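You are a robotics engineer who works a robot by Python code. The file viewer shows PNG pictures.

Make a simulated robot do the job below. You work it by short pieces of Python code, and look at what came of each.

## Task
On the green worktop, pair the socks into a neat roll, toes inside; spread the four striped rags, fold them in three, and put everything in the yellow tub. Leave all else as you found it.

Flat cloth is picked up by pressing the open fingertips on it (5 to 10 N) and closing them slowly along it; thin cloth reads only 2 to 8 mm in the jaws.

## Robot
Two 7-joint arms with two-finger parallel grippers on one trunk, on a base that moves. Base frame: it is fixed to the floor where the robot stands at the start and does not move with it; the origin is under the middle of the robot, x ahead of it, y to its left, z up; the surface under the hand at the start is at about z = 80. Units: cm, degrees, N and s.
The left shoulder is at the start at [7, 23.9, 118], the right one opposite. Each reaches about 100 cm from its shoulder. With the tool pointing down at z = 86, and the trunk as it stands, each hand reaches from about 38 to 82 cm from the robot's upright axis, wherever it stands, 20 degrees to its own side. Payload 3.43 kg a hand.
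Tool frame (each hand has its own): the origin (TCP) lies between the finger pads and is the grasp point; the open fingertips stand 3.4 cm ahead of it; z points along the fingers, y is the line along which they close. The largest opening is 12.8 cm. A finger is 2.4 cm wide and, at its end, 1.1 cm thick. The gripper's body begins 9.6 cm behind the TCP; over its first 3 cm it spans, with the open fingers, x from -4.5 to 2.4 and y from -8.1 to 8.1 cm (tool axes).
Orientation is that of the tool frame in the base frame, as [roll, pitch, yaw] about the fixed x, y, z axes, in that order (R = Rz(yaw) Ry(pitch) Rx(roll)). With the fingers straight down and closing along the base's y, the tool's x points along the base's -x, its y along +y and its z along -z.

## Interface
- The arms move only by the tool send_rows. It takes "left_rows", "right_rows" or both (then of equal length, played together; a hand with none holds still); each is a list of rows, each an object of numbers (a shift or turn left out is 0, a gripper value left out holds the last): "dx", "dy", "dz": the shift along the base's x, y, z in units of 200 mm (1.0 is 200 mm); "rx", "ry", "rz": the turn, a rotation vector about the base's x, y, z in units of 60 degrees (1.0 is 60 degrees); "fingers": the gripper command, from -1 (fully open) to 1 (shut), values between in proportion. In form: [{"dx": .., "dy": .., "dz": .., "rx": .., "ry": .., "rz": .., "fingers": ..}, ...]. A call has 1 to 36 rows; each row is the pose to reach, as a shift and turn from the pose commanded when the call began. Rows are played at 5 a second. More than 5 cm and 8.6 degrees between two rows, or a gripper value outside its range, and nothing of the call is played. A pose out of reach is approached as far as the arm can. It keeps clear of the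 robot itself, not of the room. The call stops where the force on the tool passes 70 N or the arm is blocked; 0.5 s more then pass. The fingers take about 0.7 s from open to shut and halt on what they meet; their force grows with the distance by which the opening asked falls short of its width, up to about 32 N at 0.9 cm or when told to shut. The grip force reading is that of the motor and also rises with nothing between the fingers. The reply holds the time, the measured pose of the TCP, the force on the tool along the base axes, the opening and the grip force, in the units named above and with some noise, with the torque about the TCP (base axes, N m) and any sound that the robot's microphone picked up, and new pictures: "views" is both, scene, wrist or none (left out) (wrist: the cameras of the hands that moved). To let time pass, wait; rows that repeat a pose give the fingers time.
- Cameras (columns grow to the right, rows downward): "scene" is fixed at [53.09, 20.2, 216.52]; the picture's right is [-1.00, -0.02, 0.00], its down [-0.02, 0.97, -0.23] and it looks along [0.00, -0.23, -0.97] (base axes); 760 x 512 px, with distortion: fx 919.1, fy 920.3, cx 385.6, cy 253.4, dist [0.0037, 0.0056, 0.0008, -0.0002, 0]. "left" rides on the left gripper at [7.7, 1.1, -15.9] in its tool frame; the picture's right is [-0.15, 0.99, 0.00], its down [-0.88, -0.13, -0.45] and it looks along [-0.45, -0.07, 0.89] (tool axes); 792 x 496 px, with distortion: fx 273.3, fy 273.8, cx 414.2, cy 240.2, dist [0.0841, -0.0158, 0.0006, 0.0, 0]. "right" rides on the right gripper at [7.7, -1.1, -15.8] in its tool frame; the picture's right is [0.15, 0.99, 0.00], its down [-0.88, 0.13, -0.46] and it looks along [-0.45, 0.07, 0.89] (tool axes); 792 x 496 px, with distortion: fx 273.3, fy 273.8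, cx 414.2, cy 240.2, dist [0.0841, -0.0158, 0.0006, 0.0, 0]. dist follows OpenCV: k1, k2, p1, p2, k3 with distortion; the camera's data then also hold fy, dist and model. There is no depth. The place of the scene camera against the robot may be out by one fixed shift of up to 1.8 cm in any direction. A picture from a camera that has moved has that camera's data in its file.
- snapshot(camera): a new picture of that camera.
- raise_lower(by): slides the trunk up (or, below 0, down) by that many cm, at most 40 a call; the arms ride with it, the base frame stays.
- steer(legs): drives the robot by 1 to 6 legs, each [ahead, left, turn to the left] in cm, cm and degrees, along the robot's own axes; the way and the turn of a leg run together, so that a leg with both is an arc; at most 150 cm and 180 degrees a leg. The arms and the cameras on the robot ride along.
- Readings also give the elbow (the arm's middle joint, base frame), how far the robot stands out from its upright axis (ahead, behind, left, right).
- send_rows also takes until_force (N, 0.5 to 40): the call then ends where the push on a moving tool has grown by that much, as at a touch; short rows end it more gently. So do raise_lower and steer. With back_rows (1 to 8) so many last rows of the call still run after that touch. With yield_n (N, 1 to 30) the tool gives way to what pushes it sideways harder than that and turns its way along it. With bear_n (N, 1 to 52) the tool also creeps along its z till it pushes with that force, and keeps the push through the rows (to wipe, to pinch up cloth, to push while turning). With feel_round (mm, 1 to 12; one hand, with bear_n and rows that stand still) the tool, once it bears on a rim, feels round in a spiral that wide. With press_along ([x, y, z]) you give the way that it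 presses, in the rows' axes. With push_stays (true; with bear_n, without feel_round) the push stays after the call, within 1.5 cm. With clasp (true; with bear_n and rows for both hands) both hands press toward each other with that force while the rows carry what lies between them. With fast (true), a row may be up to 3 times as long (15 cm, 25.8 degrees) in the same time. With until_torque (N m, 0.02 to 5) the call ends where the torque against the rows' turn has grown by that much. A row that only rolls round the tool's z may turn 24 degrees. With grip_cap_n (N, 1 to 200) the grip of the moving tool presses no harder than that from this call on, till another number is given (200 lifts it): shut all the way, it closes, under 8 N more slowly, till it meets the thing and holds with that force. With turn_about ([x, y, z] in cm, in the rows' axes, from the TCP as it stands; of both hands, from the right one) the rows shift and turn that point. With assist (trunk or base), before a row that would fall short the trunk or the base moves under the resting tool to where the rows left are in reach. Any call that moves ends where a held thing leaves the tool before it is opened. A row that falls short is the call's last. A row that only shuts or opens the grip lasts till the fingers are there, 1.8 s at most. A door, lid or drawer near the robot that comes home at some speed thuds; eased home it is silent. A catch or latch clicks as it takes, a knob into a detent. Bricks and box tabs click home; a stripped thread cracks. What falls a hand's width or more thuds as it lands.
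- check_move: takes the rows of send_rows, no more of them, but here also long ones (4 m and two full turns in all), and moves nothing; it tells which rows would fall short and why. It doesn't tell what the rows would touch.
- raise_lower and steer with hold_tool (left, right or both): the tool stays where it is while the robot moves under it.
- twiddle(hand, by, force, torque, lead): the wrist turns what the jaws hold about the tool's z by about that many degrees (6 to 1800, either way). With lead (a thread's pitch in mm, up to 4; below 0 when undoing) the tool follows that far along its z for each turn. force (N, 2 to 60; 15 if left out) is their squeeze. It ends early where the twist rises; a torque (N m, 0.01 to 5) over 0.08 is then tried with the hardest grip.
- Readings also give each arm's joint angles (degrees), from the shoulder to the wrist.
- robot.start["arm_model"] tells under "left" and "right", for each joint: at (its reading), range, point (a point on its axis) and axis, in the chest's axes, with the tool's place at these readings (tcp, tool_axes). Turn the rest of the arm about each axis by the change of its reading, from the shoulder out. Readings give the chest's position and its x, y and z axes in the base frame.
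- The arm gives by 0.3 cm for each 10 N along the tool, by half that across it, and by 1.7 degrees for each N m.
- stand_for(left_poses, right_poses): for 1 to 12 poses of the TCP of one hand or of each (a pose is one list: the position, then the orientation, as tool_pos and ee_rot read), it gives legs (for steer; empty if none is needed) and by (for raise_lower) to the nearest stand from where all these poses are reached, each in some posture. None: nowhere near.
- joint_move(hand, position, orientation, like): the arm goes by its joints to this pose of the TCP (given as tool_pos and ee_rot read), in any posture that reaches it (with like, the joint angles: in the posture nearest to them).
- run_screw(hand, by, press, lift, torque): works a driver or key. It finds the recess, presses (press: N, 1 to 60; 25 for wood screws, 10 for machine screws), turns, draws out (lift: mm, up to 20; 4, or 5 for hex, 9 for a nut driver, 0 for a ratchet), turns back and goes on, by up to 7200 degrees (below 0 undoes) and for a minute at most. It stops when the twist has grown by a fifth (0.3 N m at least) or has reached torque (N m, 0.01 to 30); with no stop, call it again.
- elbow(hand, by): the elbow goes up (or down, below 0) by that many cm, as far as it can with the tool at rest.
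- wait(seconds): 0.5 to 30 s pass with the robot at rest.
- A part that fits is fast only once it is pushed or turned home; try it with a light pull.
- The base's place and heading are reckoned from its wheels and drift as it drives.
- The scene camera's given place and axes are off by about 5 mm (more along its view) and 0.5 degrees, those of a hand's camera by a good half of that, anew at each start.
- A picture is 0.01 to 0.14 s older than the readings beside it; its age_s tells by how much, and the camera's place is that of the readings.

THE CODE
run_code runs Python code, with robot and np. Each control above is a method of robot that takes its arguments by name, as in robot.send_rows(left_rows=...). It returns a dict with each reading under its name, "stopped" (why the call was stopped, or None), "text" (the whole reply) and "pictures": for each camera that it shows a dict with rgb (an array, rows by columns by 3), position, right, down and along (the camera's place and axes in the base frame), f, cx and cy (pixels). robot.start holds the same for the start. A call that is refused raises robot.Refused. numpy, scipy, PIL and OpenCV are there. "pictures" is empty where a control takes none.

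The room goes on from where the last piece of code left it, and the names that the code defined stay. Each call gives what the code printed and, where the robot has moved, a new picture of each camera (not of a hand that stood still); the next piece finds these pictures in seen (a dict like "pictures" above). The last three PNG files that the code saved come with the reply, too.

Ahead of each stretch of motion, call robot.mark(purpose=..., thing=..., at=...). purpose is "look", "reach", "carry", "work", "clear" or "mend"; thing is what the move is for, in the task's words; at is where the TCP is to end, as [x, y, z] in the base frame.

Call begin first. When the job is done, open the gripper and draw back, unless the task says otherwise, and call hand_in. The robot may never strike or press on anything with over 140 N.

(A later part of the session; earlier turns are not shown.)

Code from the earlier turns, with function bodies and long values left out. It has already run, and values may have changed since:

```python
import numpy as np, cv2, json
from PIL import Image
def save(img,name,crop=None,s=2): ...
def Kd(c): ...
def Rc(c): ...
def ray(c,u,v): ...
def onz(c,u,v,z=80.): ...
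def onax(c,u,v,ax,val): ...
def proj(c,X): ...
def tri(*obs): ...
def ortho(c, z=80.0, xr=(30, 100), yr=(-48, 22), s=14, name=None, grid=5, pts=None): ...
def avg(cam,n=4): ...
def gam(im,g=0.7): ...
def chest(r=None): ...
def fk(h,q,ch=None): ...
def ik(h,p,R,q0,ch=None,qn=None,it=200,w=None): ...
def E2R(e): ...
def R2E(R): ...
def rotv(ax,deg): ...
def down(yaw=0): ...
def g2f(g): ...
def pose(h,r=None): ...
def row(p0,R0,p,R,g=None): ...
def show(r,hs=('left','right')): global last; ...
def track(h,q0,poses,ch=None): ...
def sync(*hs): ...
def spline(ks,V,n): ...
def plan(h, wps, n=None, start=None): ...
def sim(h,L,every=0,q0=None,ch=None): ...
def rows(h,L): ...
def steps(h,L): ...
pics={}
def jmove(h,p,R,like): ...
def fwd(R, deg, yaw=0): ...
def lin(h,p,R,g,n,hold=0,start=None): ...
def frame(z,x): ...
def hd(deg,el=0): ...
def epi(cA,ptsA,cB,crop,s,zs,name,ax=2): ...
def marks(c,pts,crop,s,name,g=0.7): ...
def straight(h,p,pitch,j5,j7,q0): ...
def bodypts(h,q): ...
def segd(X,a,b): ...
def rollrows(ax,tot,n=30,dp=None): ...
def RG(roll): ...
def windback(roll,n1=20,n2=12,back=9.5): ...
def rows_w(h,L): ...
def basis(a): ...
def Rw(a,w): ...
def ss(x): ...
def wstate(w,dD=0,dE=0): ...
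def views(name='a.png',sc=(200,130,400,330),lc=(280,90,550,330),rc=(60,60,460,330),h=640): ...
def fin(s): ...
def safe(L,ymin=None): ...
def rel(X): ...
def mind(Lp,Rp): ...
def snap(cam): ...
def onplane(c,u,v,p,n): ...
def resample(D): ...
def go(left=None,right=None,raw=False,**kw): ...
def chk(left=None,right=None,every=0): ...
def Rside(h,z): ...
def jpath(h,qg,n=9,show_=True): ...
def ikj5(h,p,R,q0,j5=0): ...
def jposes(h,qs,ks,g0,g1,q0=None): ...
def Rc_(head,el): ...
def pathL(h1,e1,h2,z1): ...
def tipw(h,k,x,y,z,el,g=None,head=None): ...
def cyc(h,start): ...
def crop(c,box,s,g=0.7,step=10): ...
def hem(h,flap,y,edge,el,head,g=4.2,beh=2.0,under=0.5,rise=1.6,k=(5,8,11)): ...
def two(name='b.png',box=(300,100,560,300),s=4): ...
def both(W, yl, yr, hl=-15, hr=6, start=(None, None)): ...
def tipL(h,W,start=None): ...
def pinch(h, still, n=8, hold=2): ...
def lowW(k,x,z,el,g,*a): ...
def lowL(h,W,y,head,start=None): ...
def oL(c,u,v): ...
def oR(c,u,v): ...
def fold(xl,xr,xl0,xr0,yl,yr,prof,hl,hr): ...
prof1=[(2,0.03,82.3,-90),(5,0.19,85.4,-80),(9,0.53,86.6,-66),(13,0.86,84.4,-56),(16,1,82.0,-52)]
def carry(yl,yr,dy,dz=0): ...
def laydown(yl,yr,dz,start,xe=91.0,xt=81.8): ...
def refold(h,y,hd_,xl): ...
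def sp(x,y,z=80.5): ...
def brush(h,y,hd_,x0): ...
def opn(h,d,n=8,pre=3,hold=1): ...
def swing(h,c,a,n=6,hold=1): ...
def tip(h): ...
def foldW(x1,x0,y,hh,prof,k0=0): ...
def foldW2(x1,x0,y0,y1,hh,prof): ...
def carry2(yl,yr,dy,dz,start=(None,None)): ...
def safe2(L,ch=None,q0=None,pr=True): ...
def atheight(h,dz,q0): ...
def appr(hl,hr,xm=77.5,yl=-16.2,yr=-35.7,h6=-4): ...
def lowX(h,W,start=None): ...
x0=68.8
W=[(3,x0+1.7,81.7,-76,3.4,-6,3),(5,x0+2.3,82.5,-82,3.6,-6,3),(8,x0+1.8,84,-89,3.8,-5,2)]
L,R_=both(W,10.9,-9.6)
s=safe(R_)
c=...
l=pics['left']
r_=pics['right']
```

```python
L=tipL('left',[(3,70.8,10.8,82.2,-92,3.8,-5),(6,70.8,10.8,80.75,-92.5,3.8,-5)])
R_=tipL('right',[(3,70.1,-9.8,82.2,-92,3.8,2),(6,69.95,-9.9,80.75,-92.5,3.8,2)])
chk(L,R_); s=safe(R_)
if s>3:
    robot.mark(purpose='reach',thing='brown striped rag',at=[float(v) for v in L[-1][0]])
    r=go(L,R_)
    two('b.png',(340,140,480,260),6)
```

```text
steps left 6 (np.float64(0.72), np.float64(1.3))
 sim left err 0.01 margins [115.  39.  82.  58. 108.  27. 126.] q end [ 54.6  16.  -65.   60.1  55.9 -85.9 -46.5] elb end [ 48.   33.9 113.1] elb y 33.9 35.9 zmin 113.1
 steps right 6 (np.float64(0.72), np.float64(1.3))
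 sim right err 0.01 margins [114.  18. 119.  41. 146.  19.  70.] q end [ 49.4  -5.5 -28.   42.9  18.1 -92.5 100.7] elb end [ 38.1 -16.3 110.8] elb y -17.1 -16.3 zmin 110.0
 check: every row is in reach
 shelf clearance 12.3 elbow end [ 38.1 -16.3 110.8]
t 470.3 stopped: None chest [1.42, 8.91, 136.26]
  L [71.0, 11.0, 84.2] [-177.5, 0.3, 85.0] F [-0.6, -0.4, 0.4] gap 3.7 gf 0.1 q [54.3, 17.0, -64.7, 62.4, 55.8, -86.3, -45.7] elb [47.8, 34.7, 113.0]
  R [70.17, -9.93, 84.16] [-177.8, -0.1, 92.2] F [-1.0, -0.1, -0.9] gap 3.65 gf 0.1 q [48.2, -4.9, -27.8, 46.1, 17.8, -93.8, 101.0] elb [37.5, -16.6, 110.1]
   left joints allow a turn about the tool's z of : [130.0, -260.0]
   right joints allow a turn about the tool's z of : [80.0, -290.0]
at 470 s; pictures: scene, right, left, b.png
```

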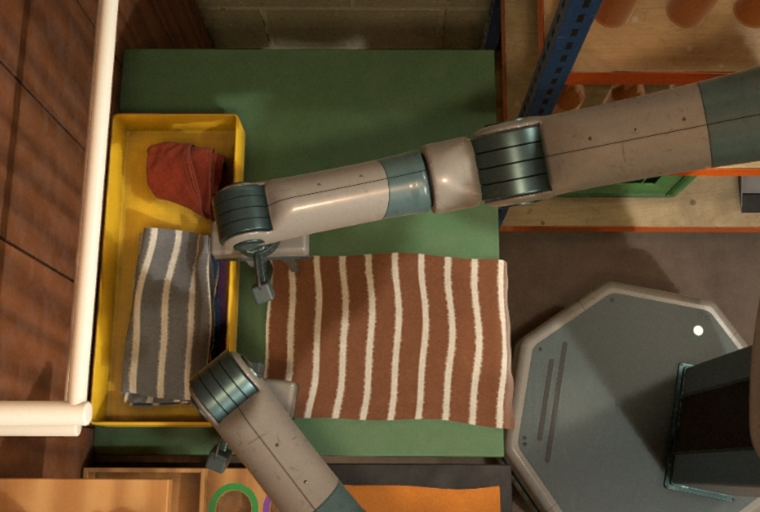

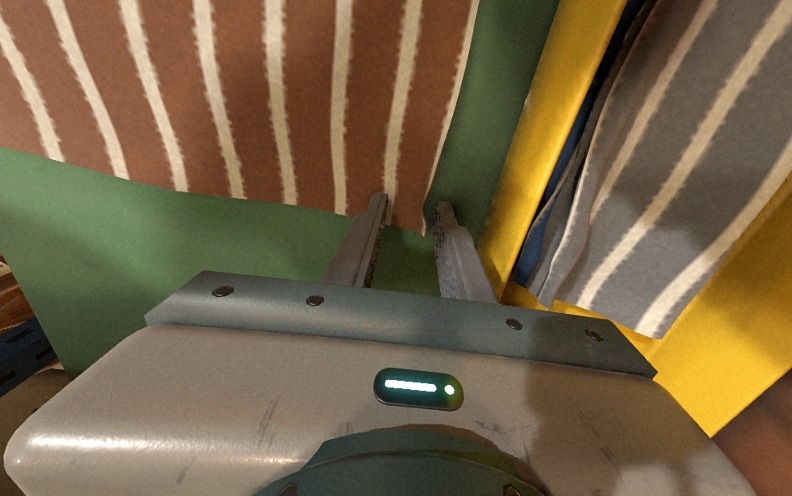

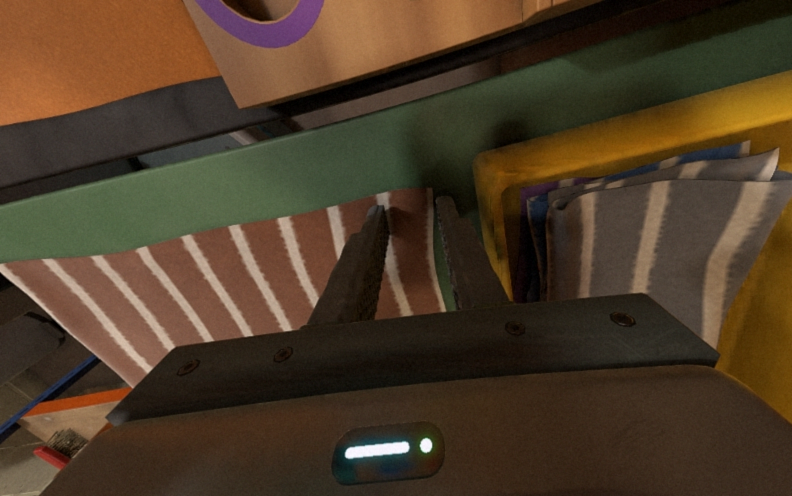

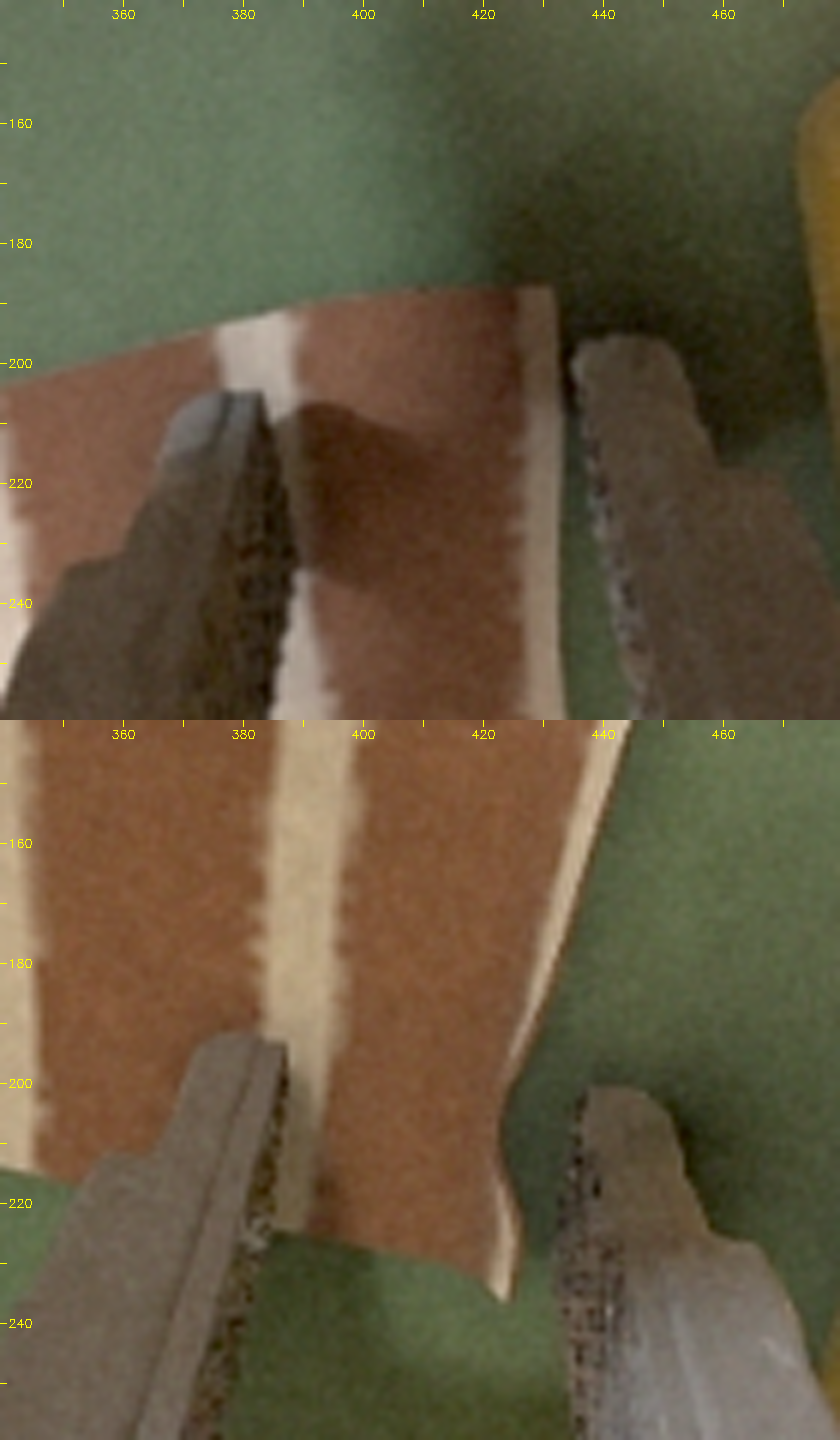

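```python
robot.mark(purpose='work',thing='brown striped rag',at=[69.0,10.9,83.6])
r=go([L[-1]]*2+pinch('left',-1),[R_[-1]]*2+pinch('right',-1),bear_n=7)
two('b.png',(340,140,480,260),6)
c=snap('scene'); ortho(c,80.2,(28,78),(-18,18),20,'a.png',grid=2)
print(tip('left'),tip('right'))
```

```text
t 473.2 stopped: None chest [1.27, 8.94, 136.26]
  L [69.1, 11.14, 83.54] [-177.8, 0.3, 84.9] F [1.6, 0.1, 6.9] gap 0.0 gf 23.0 q [52.4, 18.4, -64.9, 66.9, 54.9, -86.6, -43.1] elb [47.0, 35.9, 112.0]
  R [68.3, -9.95, 83.57] [-178.0, -0.2, 92.2] F [0.9, 0.4, 7.6] gap 0.19 gf 32.7 q [44.6, -3.7, -27.8, 52.4, 17.3, -96.1, 101.9] elb [35.7, -17.3, 108.0]
   left_mean force : [1.32, -0.23, 6.84]
   right_mean force : [0.86, 0.06, 7.27]
   left joints allow a turn about the tool's z of : [130.0, -250.0]
   right joints allow a turn about the tool's z of : [80.0, -290.0]
[68.96841681 11.13388363 80.14255266] [68.18097386 -9.94270279 80.17209189]
at 473 s; pictures: scene, right, left, b.png, a.png
```

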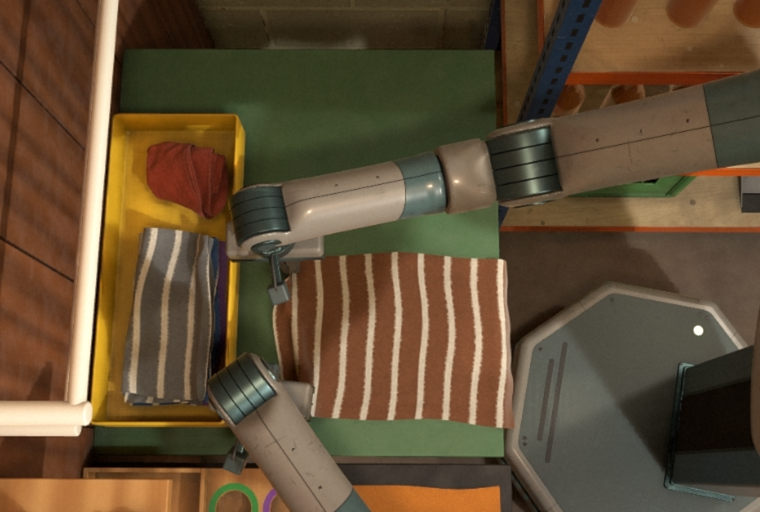

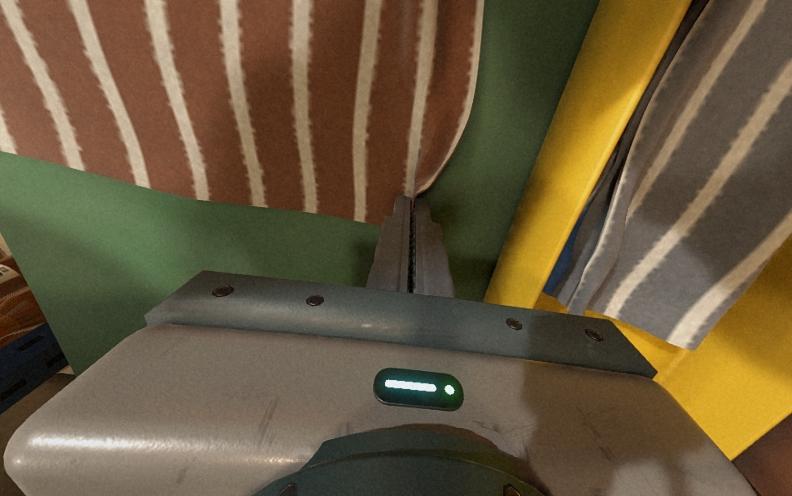

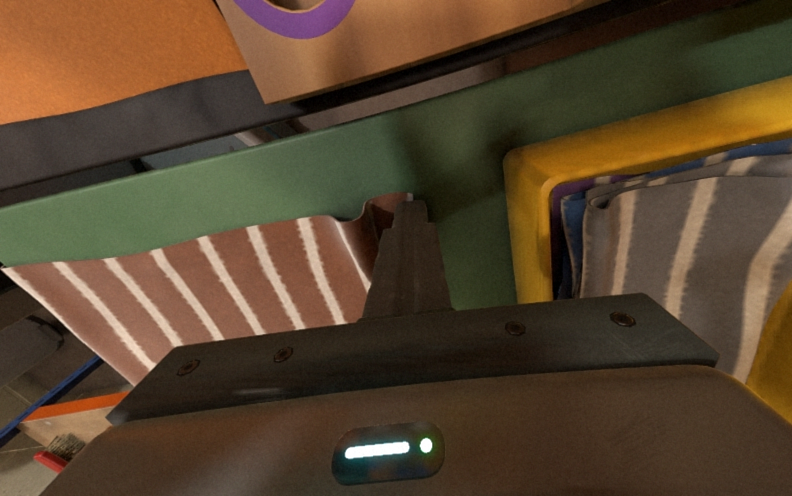

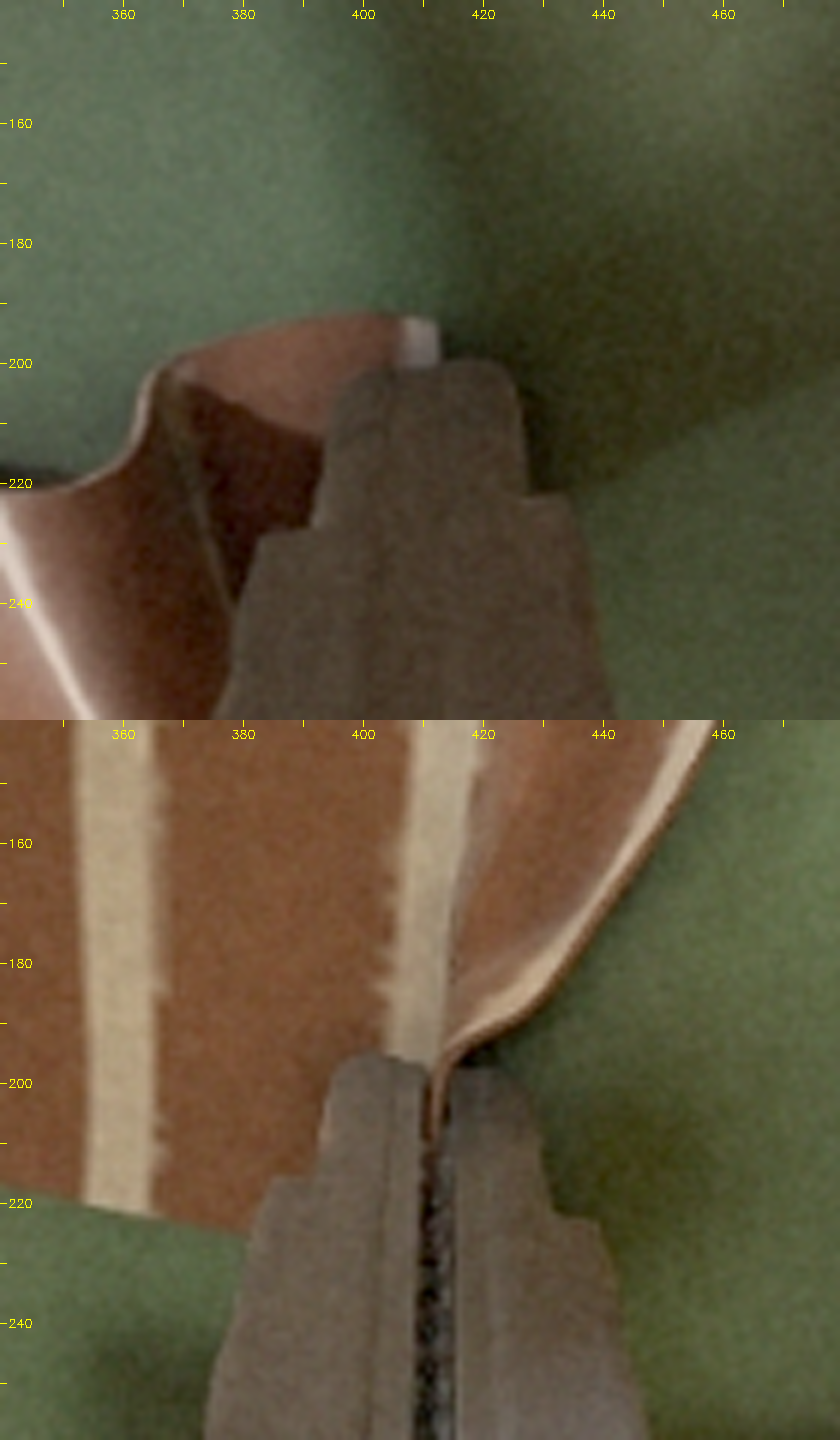

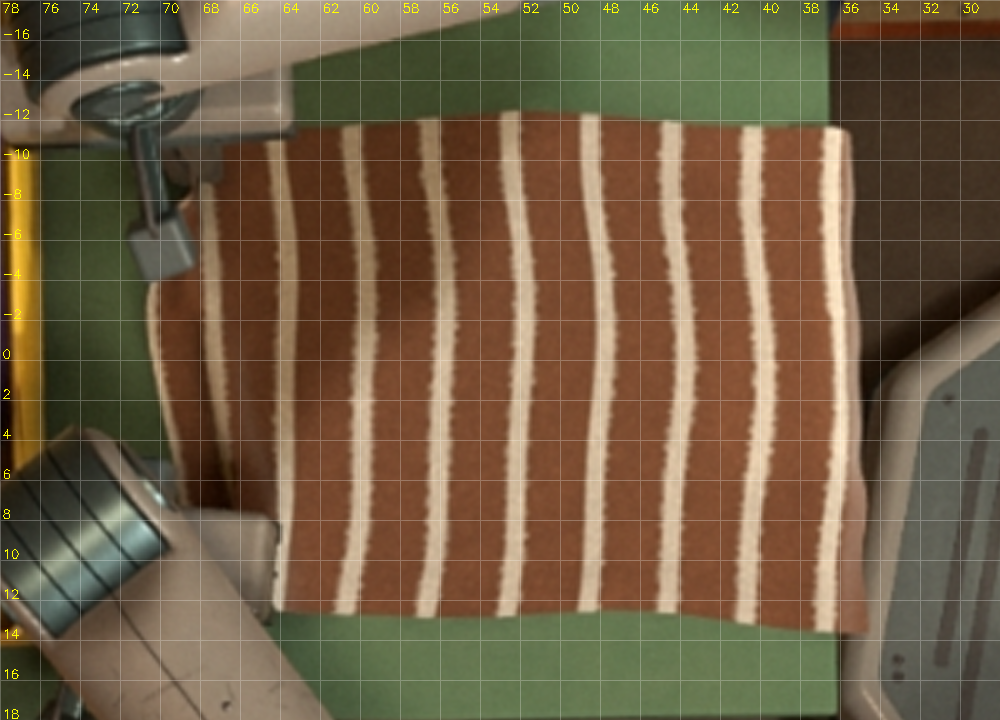

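```python
tl=tip('left')
L=tipL('left',[(2,tl[0]+0.1,11.1,tl[2],-89.5,0,-5),(7,tl[0]+3.2,10.95,tl[2],-89,0,-5)])
robot.mark(purpose='mend',thing='brown striped rag',at=[float(v) for v in L[-1][0]])
r=go(L+[L[-1]],None,bear_n=5)
tl=tip('left')
L=tipL('left',[(2,tl[0],10.95,81.7,-89.5,0.3,-5),(6,71.0,10.8,82.2,-90.5,3.8,-5)])
r=go(L,None)
two('b.png',(340,140,480,260),6)
c=snap('scene'); ortho(c,80.2,(28,78),(-18,18),20,'a.png',grid=2)
```

```text
t 475.2 stopped: None chest [1.26, 8.94, 136.26]
  L [71.98, 10.97, 83.55] [179.5, 0.2, 84.9] F [-2.2, 0.0, 5.4] gap 0.0 gf 22.3 q [53.9, 16.7, -64.8, 61.8, 53.4, -83.6, -45.9] elb [47.6, 34.5, 112.7]
   left joints allow a turn about the tool's z of : [130.0, -260.0]
t 476.7 stopped: None chest [1.31, 8.94, 136.26]
  L [71.11, 10.81, 85.42] [-179.8, -0.2, 85.3] F [-0.1, -0.4, 0.3] gap 3.84 gf 0.0 q [54.2, 17.7, -64.4, 65.8, 53.9, -87.0, -43.3] elb [47.8, 35.3, 113.1]
   left joints allow a turn about the tool's z of : [130.0, -260.0]
at 477 s; pictures: scene, left, b.png, a.png
```

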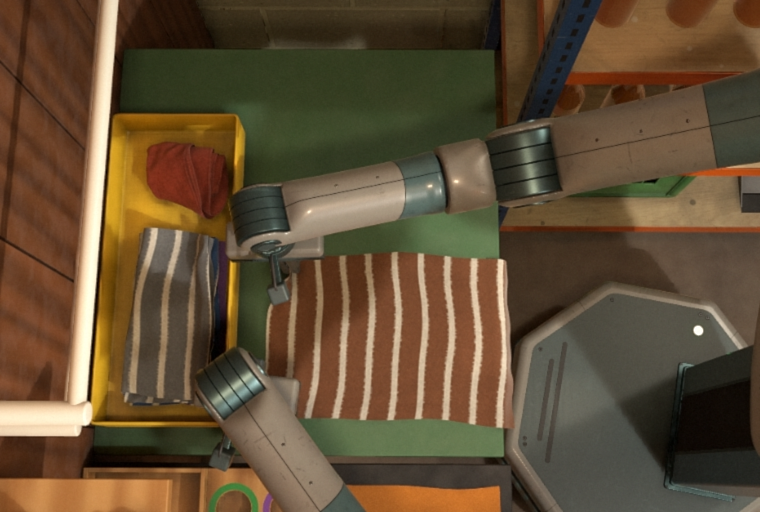

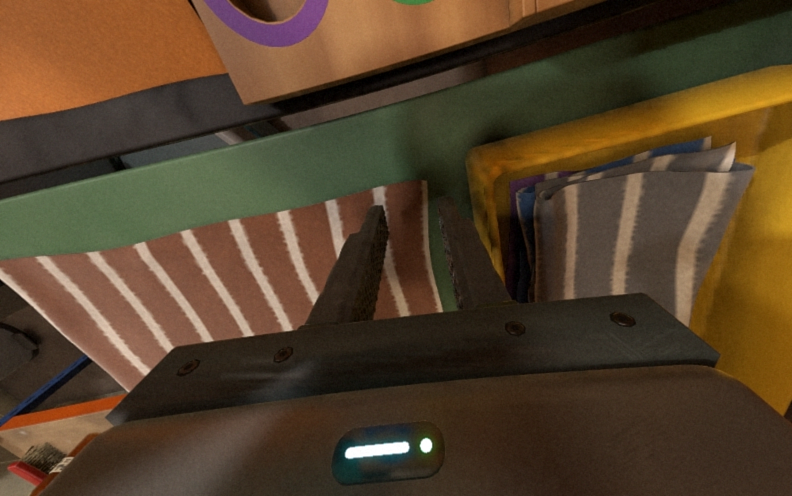

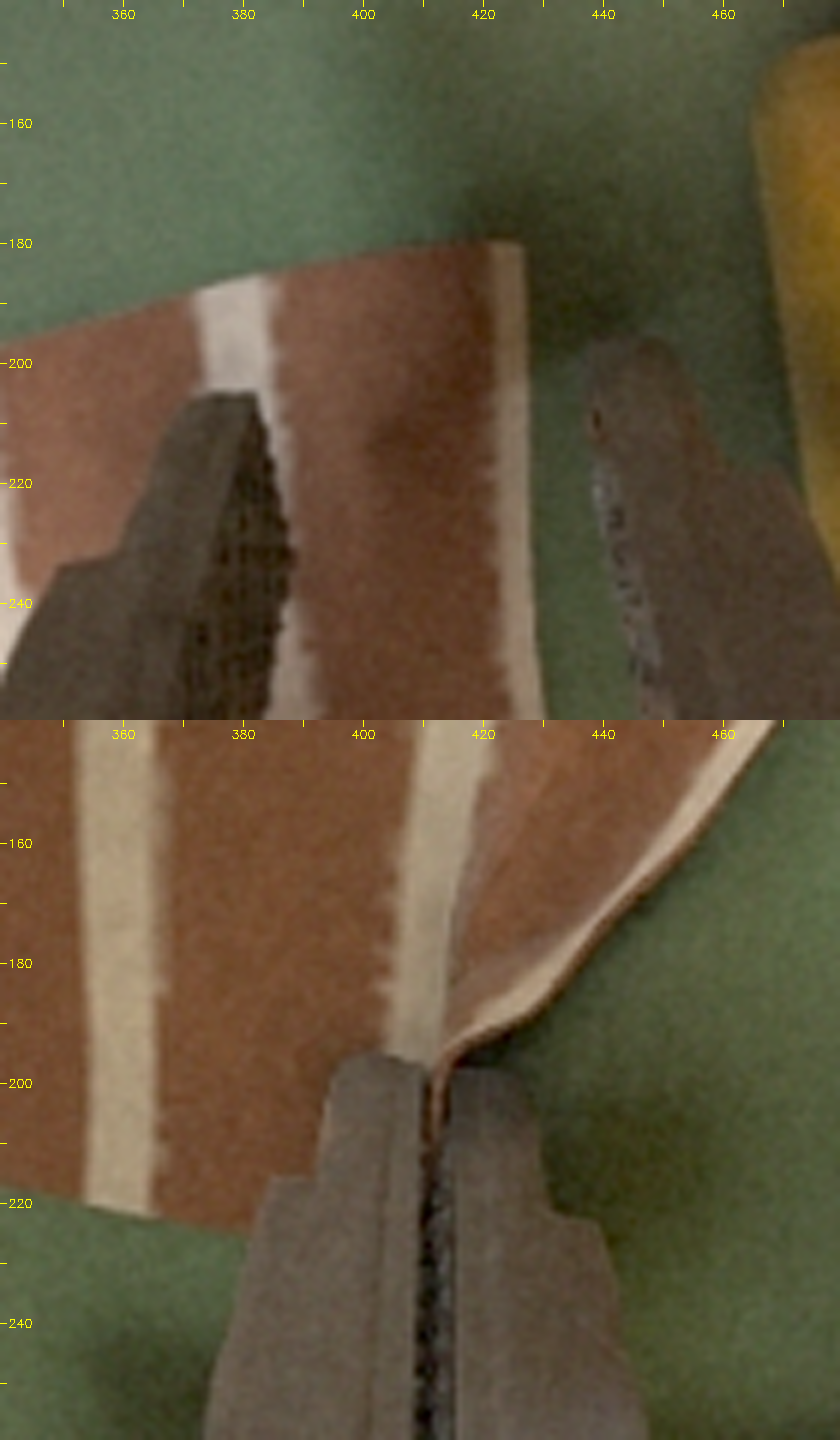

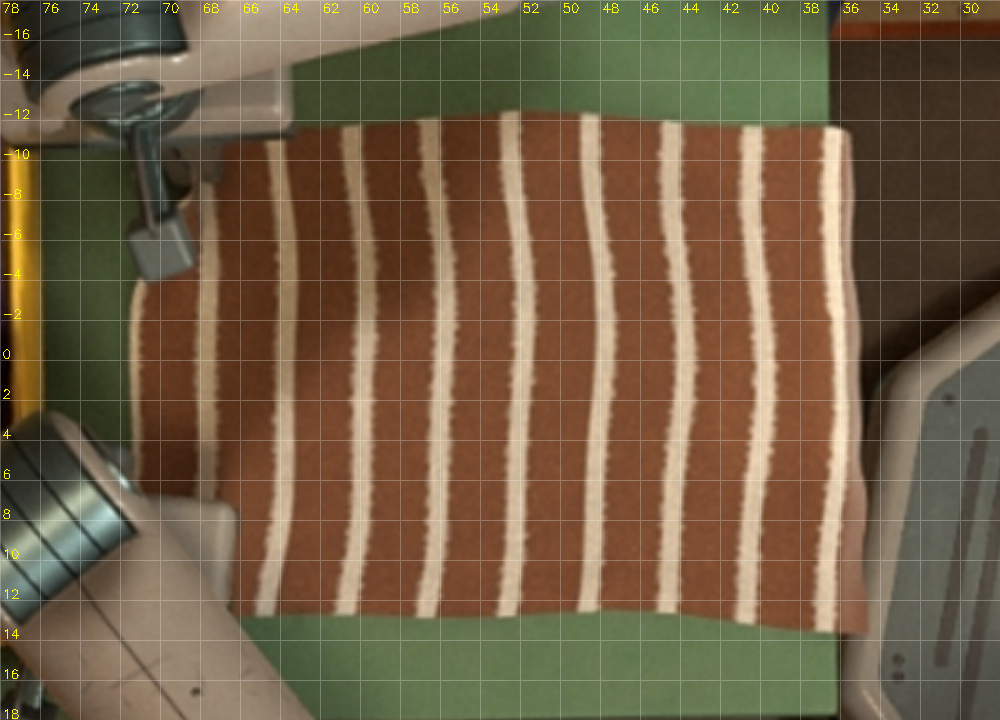

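```python
l=pics['left']
for uv in [(427,180),(428,205),(429,235)]: print('L',uv,np.round(onz(*oL(l,*uv),80.2),2))
L=tipL('left',[(4,71.05,10.8,80.6,-91.2,3.2,-5)])
r=go(L,None)
robot.mark(purpose='work',thing='brown striped rag',at=[69.5,10.9,83.6])
r=go([L[-1]]*3+pinch('left',-1),None,bear_n=7)
two('b.png',(340,140,480,260),6)
print(tip('left'),tip('right'))
```

```text
L (427, 180) [72.74 12.73 80.2 ]
L (428, 205) [72.4 10.7 80.2]
L (429, 235) [71.94  8.01 80.2 ]
t 477.9 stopped: None chest [1.31, 8.94, 136.26]
  L [71.1, 10.82, 83.84] [-179.1, 0.0, 85.3] F [0.1, -0.1, 0.3] gap 3.25 gf 0.1 q [53.6, 16.8, -64.5, 62.9, 53.9, -85.5, -44.8] elb [47.5, 34.6, 112.6]
   left joints allow a turn about the tool's z of : [130.0, -260.0]
t 480.9 stopped: None chest [1.25, 8.94, 136.26]
  L [69.67, 10.93, 83.52] [-179.1, -0.1, 85.2] F [1.8, -0.1, 8.3] gap 0.3 gf 6.7 q [52.3, 17.9, -64.5, 66.4, 53.4, -86.2, -42.9] elb [47.0, 35.5, 111.9]
   left_mean force : [1.21, -0.77, 6.73]
   right_mean force : [-0.03, 0.21, 8.06]
   left joints allow a turn about the tool's z of : [130.0, -250.0]
[69.61727891 10.94038138 80.12042463] [68.18097386 -9.94270279 80.17209189]
at 481 s; pictures: scene, left, b.png
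```

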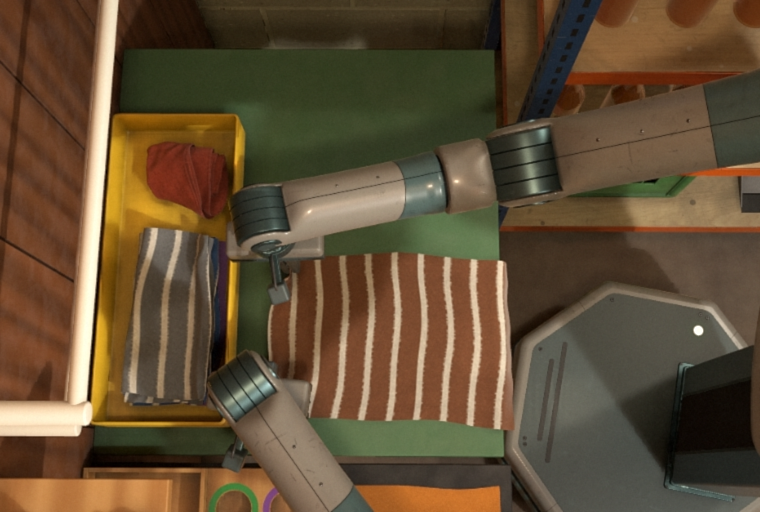

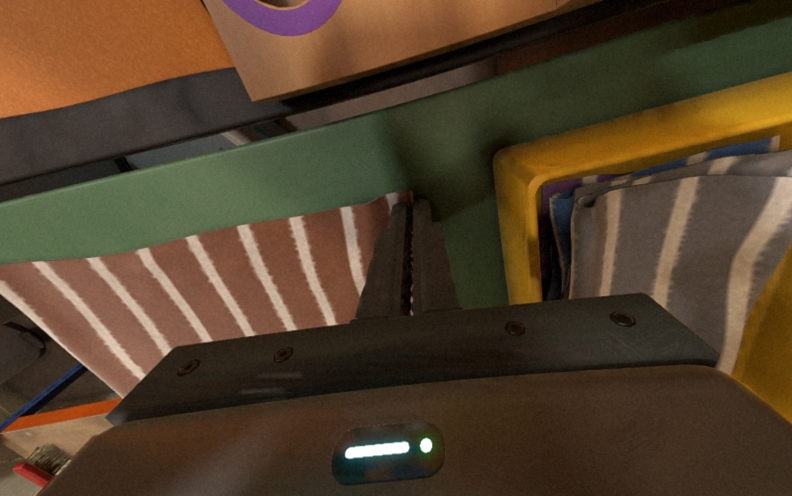

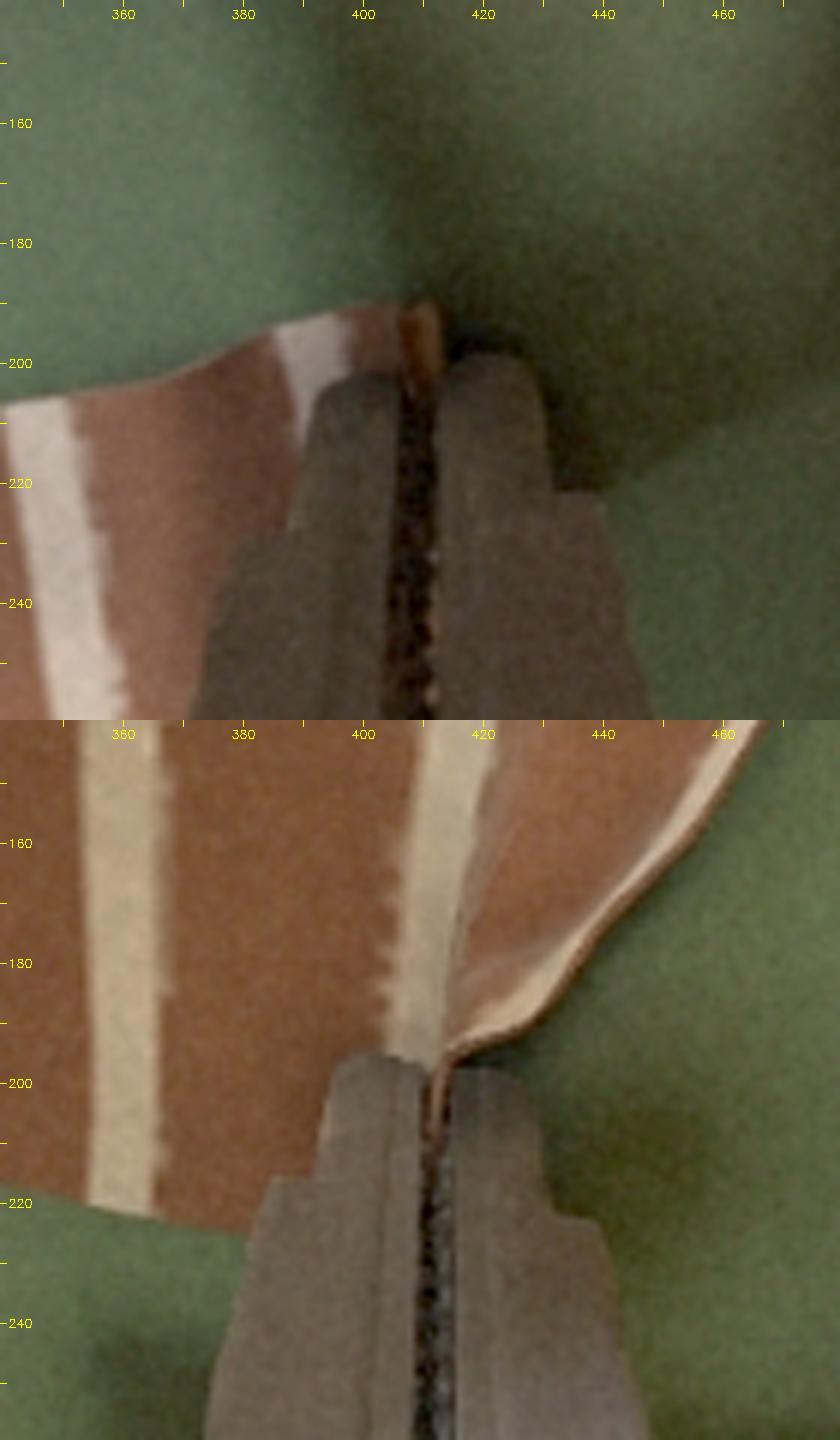

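```python
tl,tr=tip('left'),tip('right')
L=tipL('left',foldW2(49.8,tl[0],10.9,10.9,(-5,-8),prof1)); R_=tipL('right',foldW2(51.5,tr[0],-9.95,-10.1,(2,3),prof1))
chk(L,R_); s=safe(R_)
if s>3:
    robot.mark(purpose='work',thing='brown striped rag',at=[float(v) for v in L[-1][0]])
    r=go(L[:8],R_[:8])
    two('b.png',(320,120,500,280),5)
    c=snap('scene'); ortho(c,80.2,(28,78),(-18,18),20,'a.png',grid=2)
```

```text
steps left 16 (np.float64(2.02), np.float64(3.94))
 sim left err 0 margins [ 96.  41.  64.  21. 110.  22. 129.] q end [ 30.4  31.3 -82.6 122.3  -3.8 -91.7  -4.7] elb end [ 34.7  47.  103.5] elb y 35.7 47.0 zmin 103.5
 steps right 16 (np.float64(1.76), np.float64(3.78))
 sim right err 0.01 margins [ 68.  20. 114.  26. 147.  13.  58.] q end [  1.6  14.7 -32.5 117.5  -1.3 -75.6 114.1] elb end [  5.7 -25.5  94.5] elb y -25.5 -17.4 zmin 94.5
 check: every row is in reach
 shelf clearance 3.7 elbow end [  5.7 -25.5  94.5]
t 483.8 stopped: None chest [1.26, 8.92, 136.21]
  L [59.51, 11.06, 89.23] [159.2, 0.0, 83.8] F [-0.5, -0.3, 0.5] gap 0.29 gf 6.0 q [43.7, 29.6, -68.8, 109.6, 31.2, -91.3, -18.0] elb [42.3, 44.7, 109.1]
  R [59.43, -10.13, 89.22] [159.8, -0.1, 92.3] F [-0.3, 1.0, -1.5] gap 0.19 gf 31.4 q [23.4, 6.3, -29.3, 101.9, 11.1, -99.5, 109.7] elb [22.2, -22.4, 98.2]
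   left joints allow a turn about the tool's z of : [210.0, -200.0]
   right joints allow a turn about the tool's z of : [50.0, -360.0]
at 484 s; pictures: scene, right, left, b.png, a.png
```

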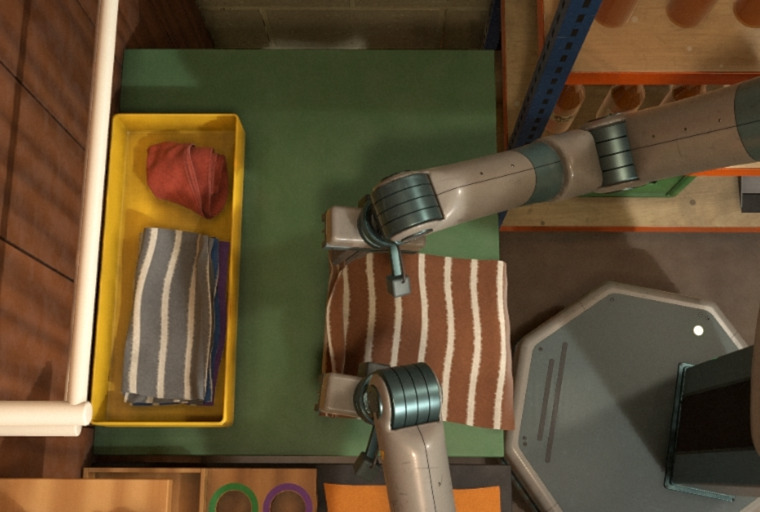

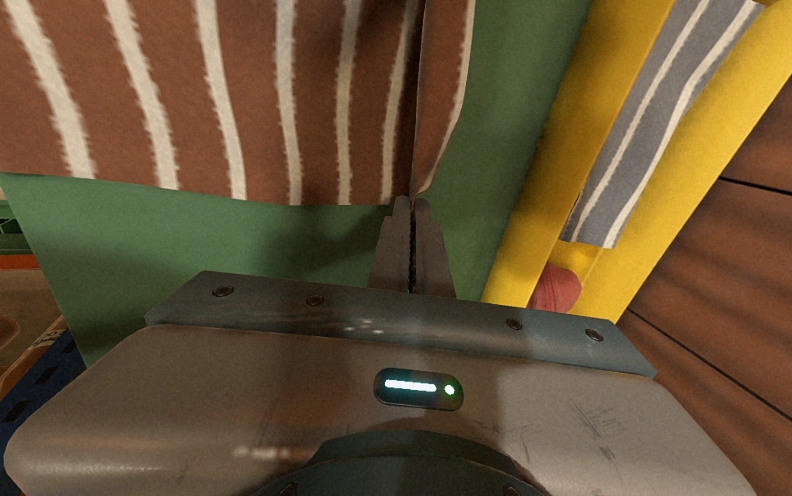

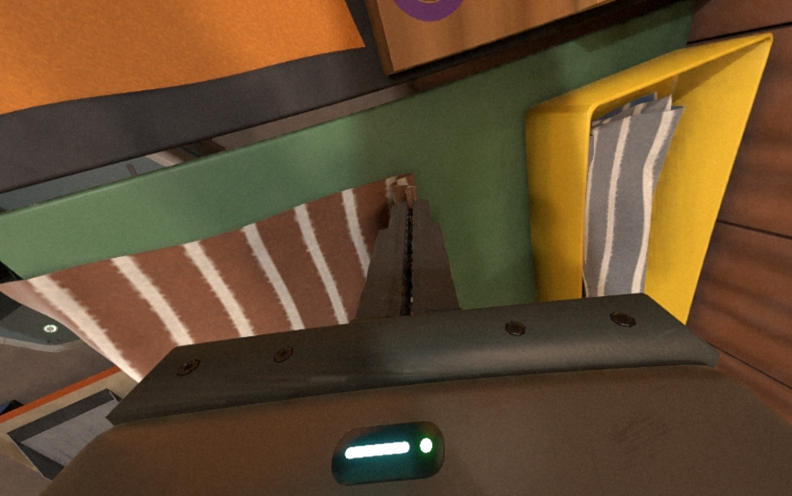

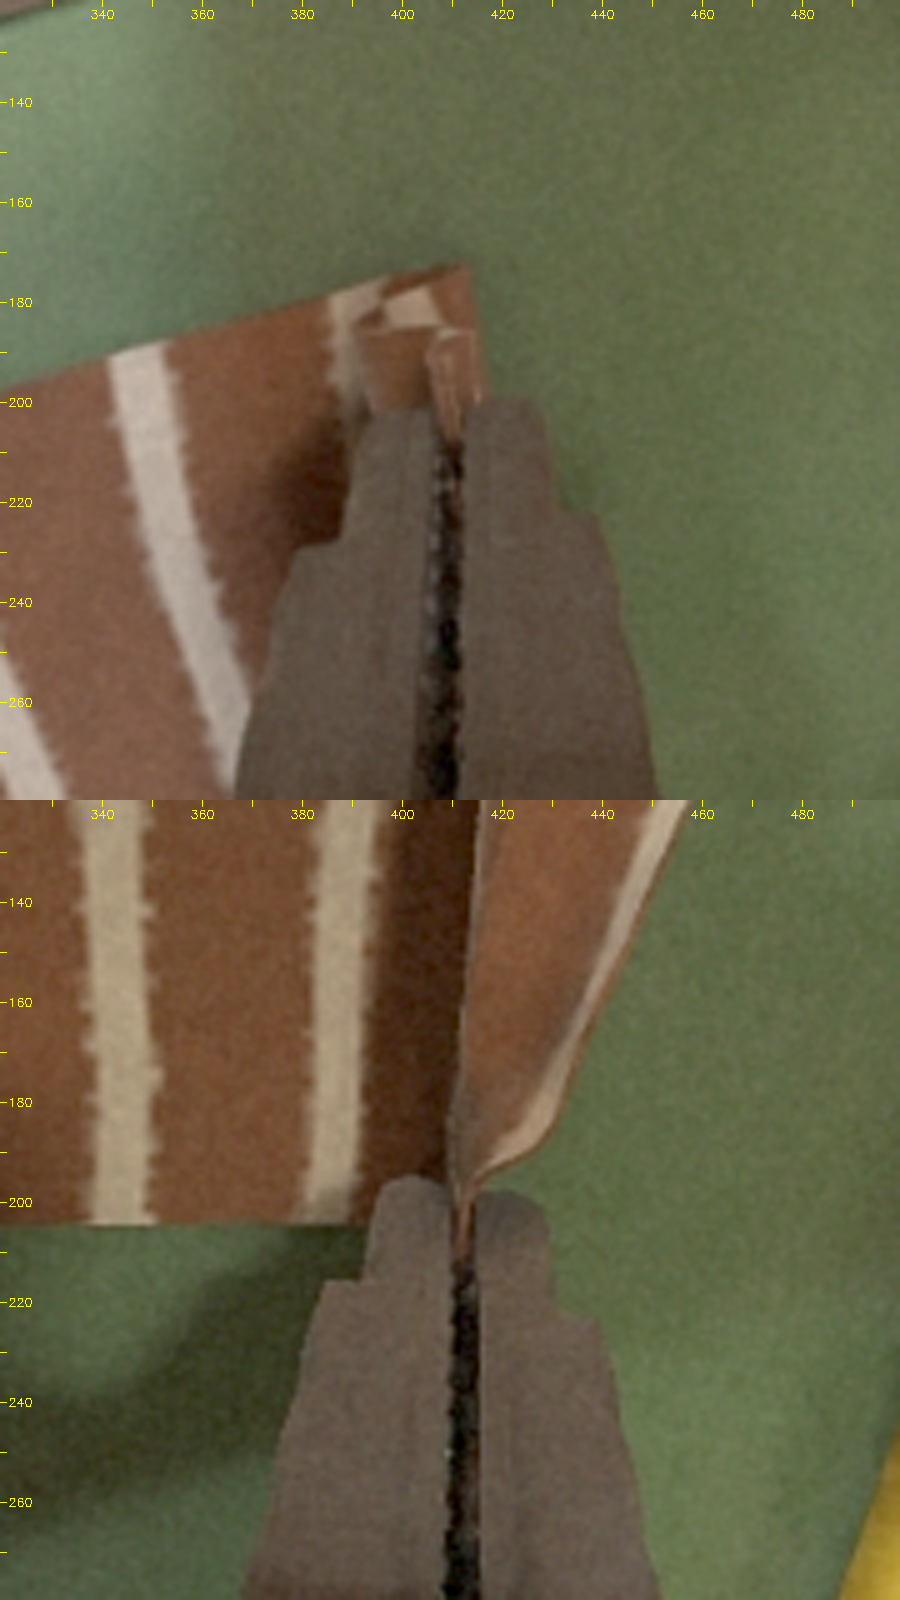

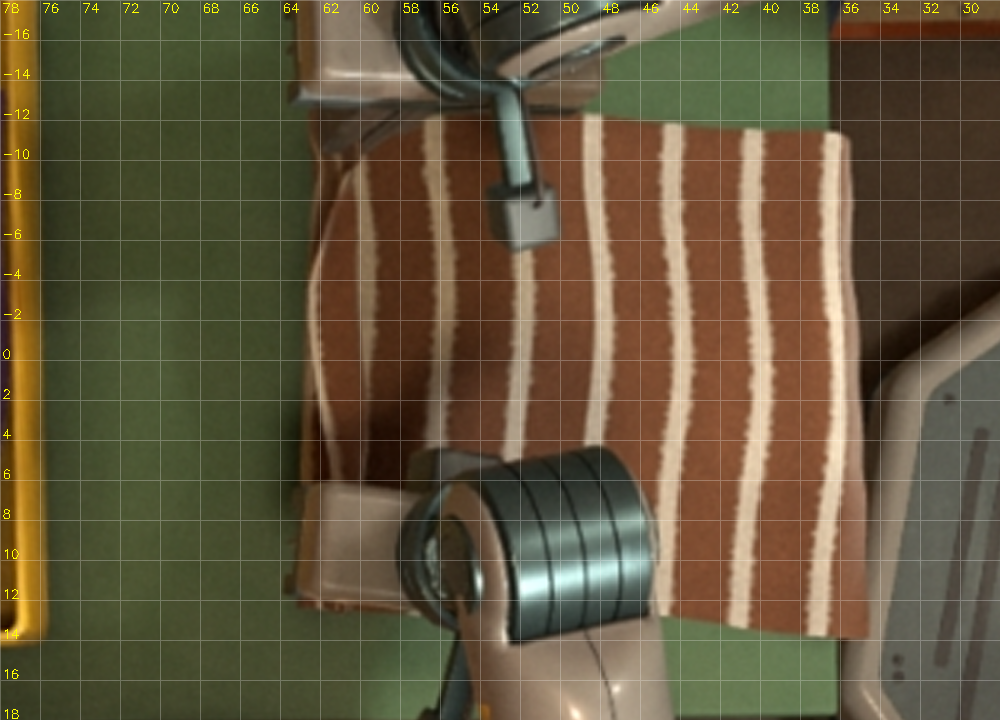

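```python
print(tip('left'),tip('right'))
L=tipL('left',[(4,56.0,11.0,86.2,-48,0,-7),(9,51.8,11.15,84.3,-24,0,-8)])
R_=tipL('right',[(4,56.7,-10.15,86.0,-48,0,3),(9,53.3,-10.3,84.3,-24,0,2)])
chk(L,R_); s=safe(R_)
if s>3:
    r=go(L,R_)
    two('b.png',(320,60,540,280),4)
    c=snap('scene'); ortho(c,80.2,(28,70),(-18,18),22,'a.png',grid=2)
```

```text
[60.86099658 10.90014267 86.45311844] [ 60.81068591 -10.01633328  86.45311456]
 steps left 9 (np.float64(1.82), np.float64(6.39))
 sim left err 0.01 margins [ 90.  53.  57.  22. 122.  24. 156.] q end [ 24.2  31.3 -90.2 115.6 -41.9 -87.9   4.8] elb end [ 30.7  47.7 101.3] elb y 45.1 47.8 zmin 101.3
 steps right 9 (np.float64(1.61), np.float64(6.39))
 sim right err 0 margins [ 55.  30. 115.  27. 140.  19.  49.] q end [-10.9  12.9 -28.2 112.8 -24.  -36.1 122.9] elb end [ -3.1 -22.9  94.4] elb y -25.3 -22.8 zmin 94.3
 check: every row is in reach
 shelf clearance 3.9 elbow end [ -3.1 -22.9  94.4]
t 486.2 stopped: None chest [1.02, 8.92, 136.23]
  L [48.6, 11.58, 85.27] [113.9, 0.0, 82.2] F [-0.3, -1.1, 0.5] gap 0.29 gf 5.6 q [24.0, 31.1, -90.8, 115.2, -42.5, -88.3, 5.4] elb [30.6, 47.6, 101.2]
  R [50.07, -10.54, 85.27] [114.4, -0.1, 92.0] F [1.4, 4.0, -1.6] gap 0.19 gf 32.9 q [-11.5, 12.6, -27.5, 112.8, -23.3, -35.6, 122.0] elb [-3.4, -22.6, 94.4]
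   left joints allow a turn about the tool's z of : [220.0, -230.0]
   right joints allow a turn about the tool's z of : [80.0, -360.0]
at 486 s; pictures: scene, right, left, b.png, a.png
```

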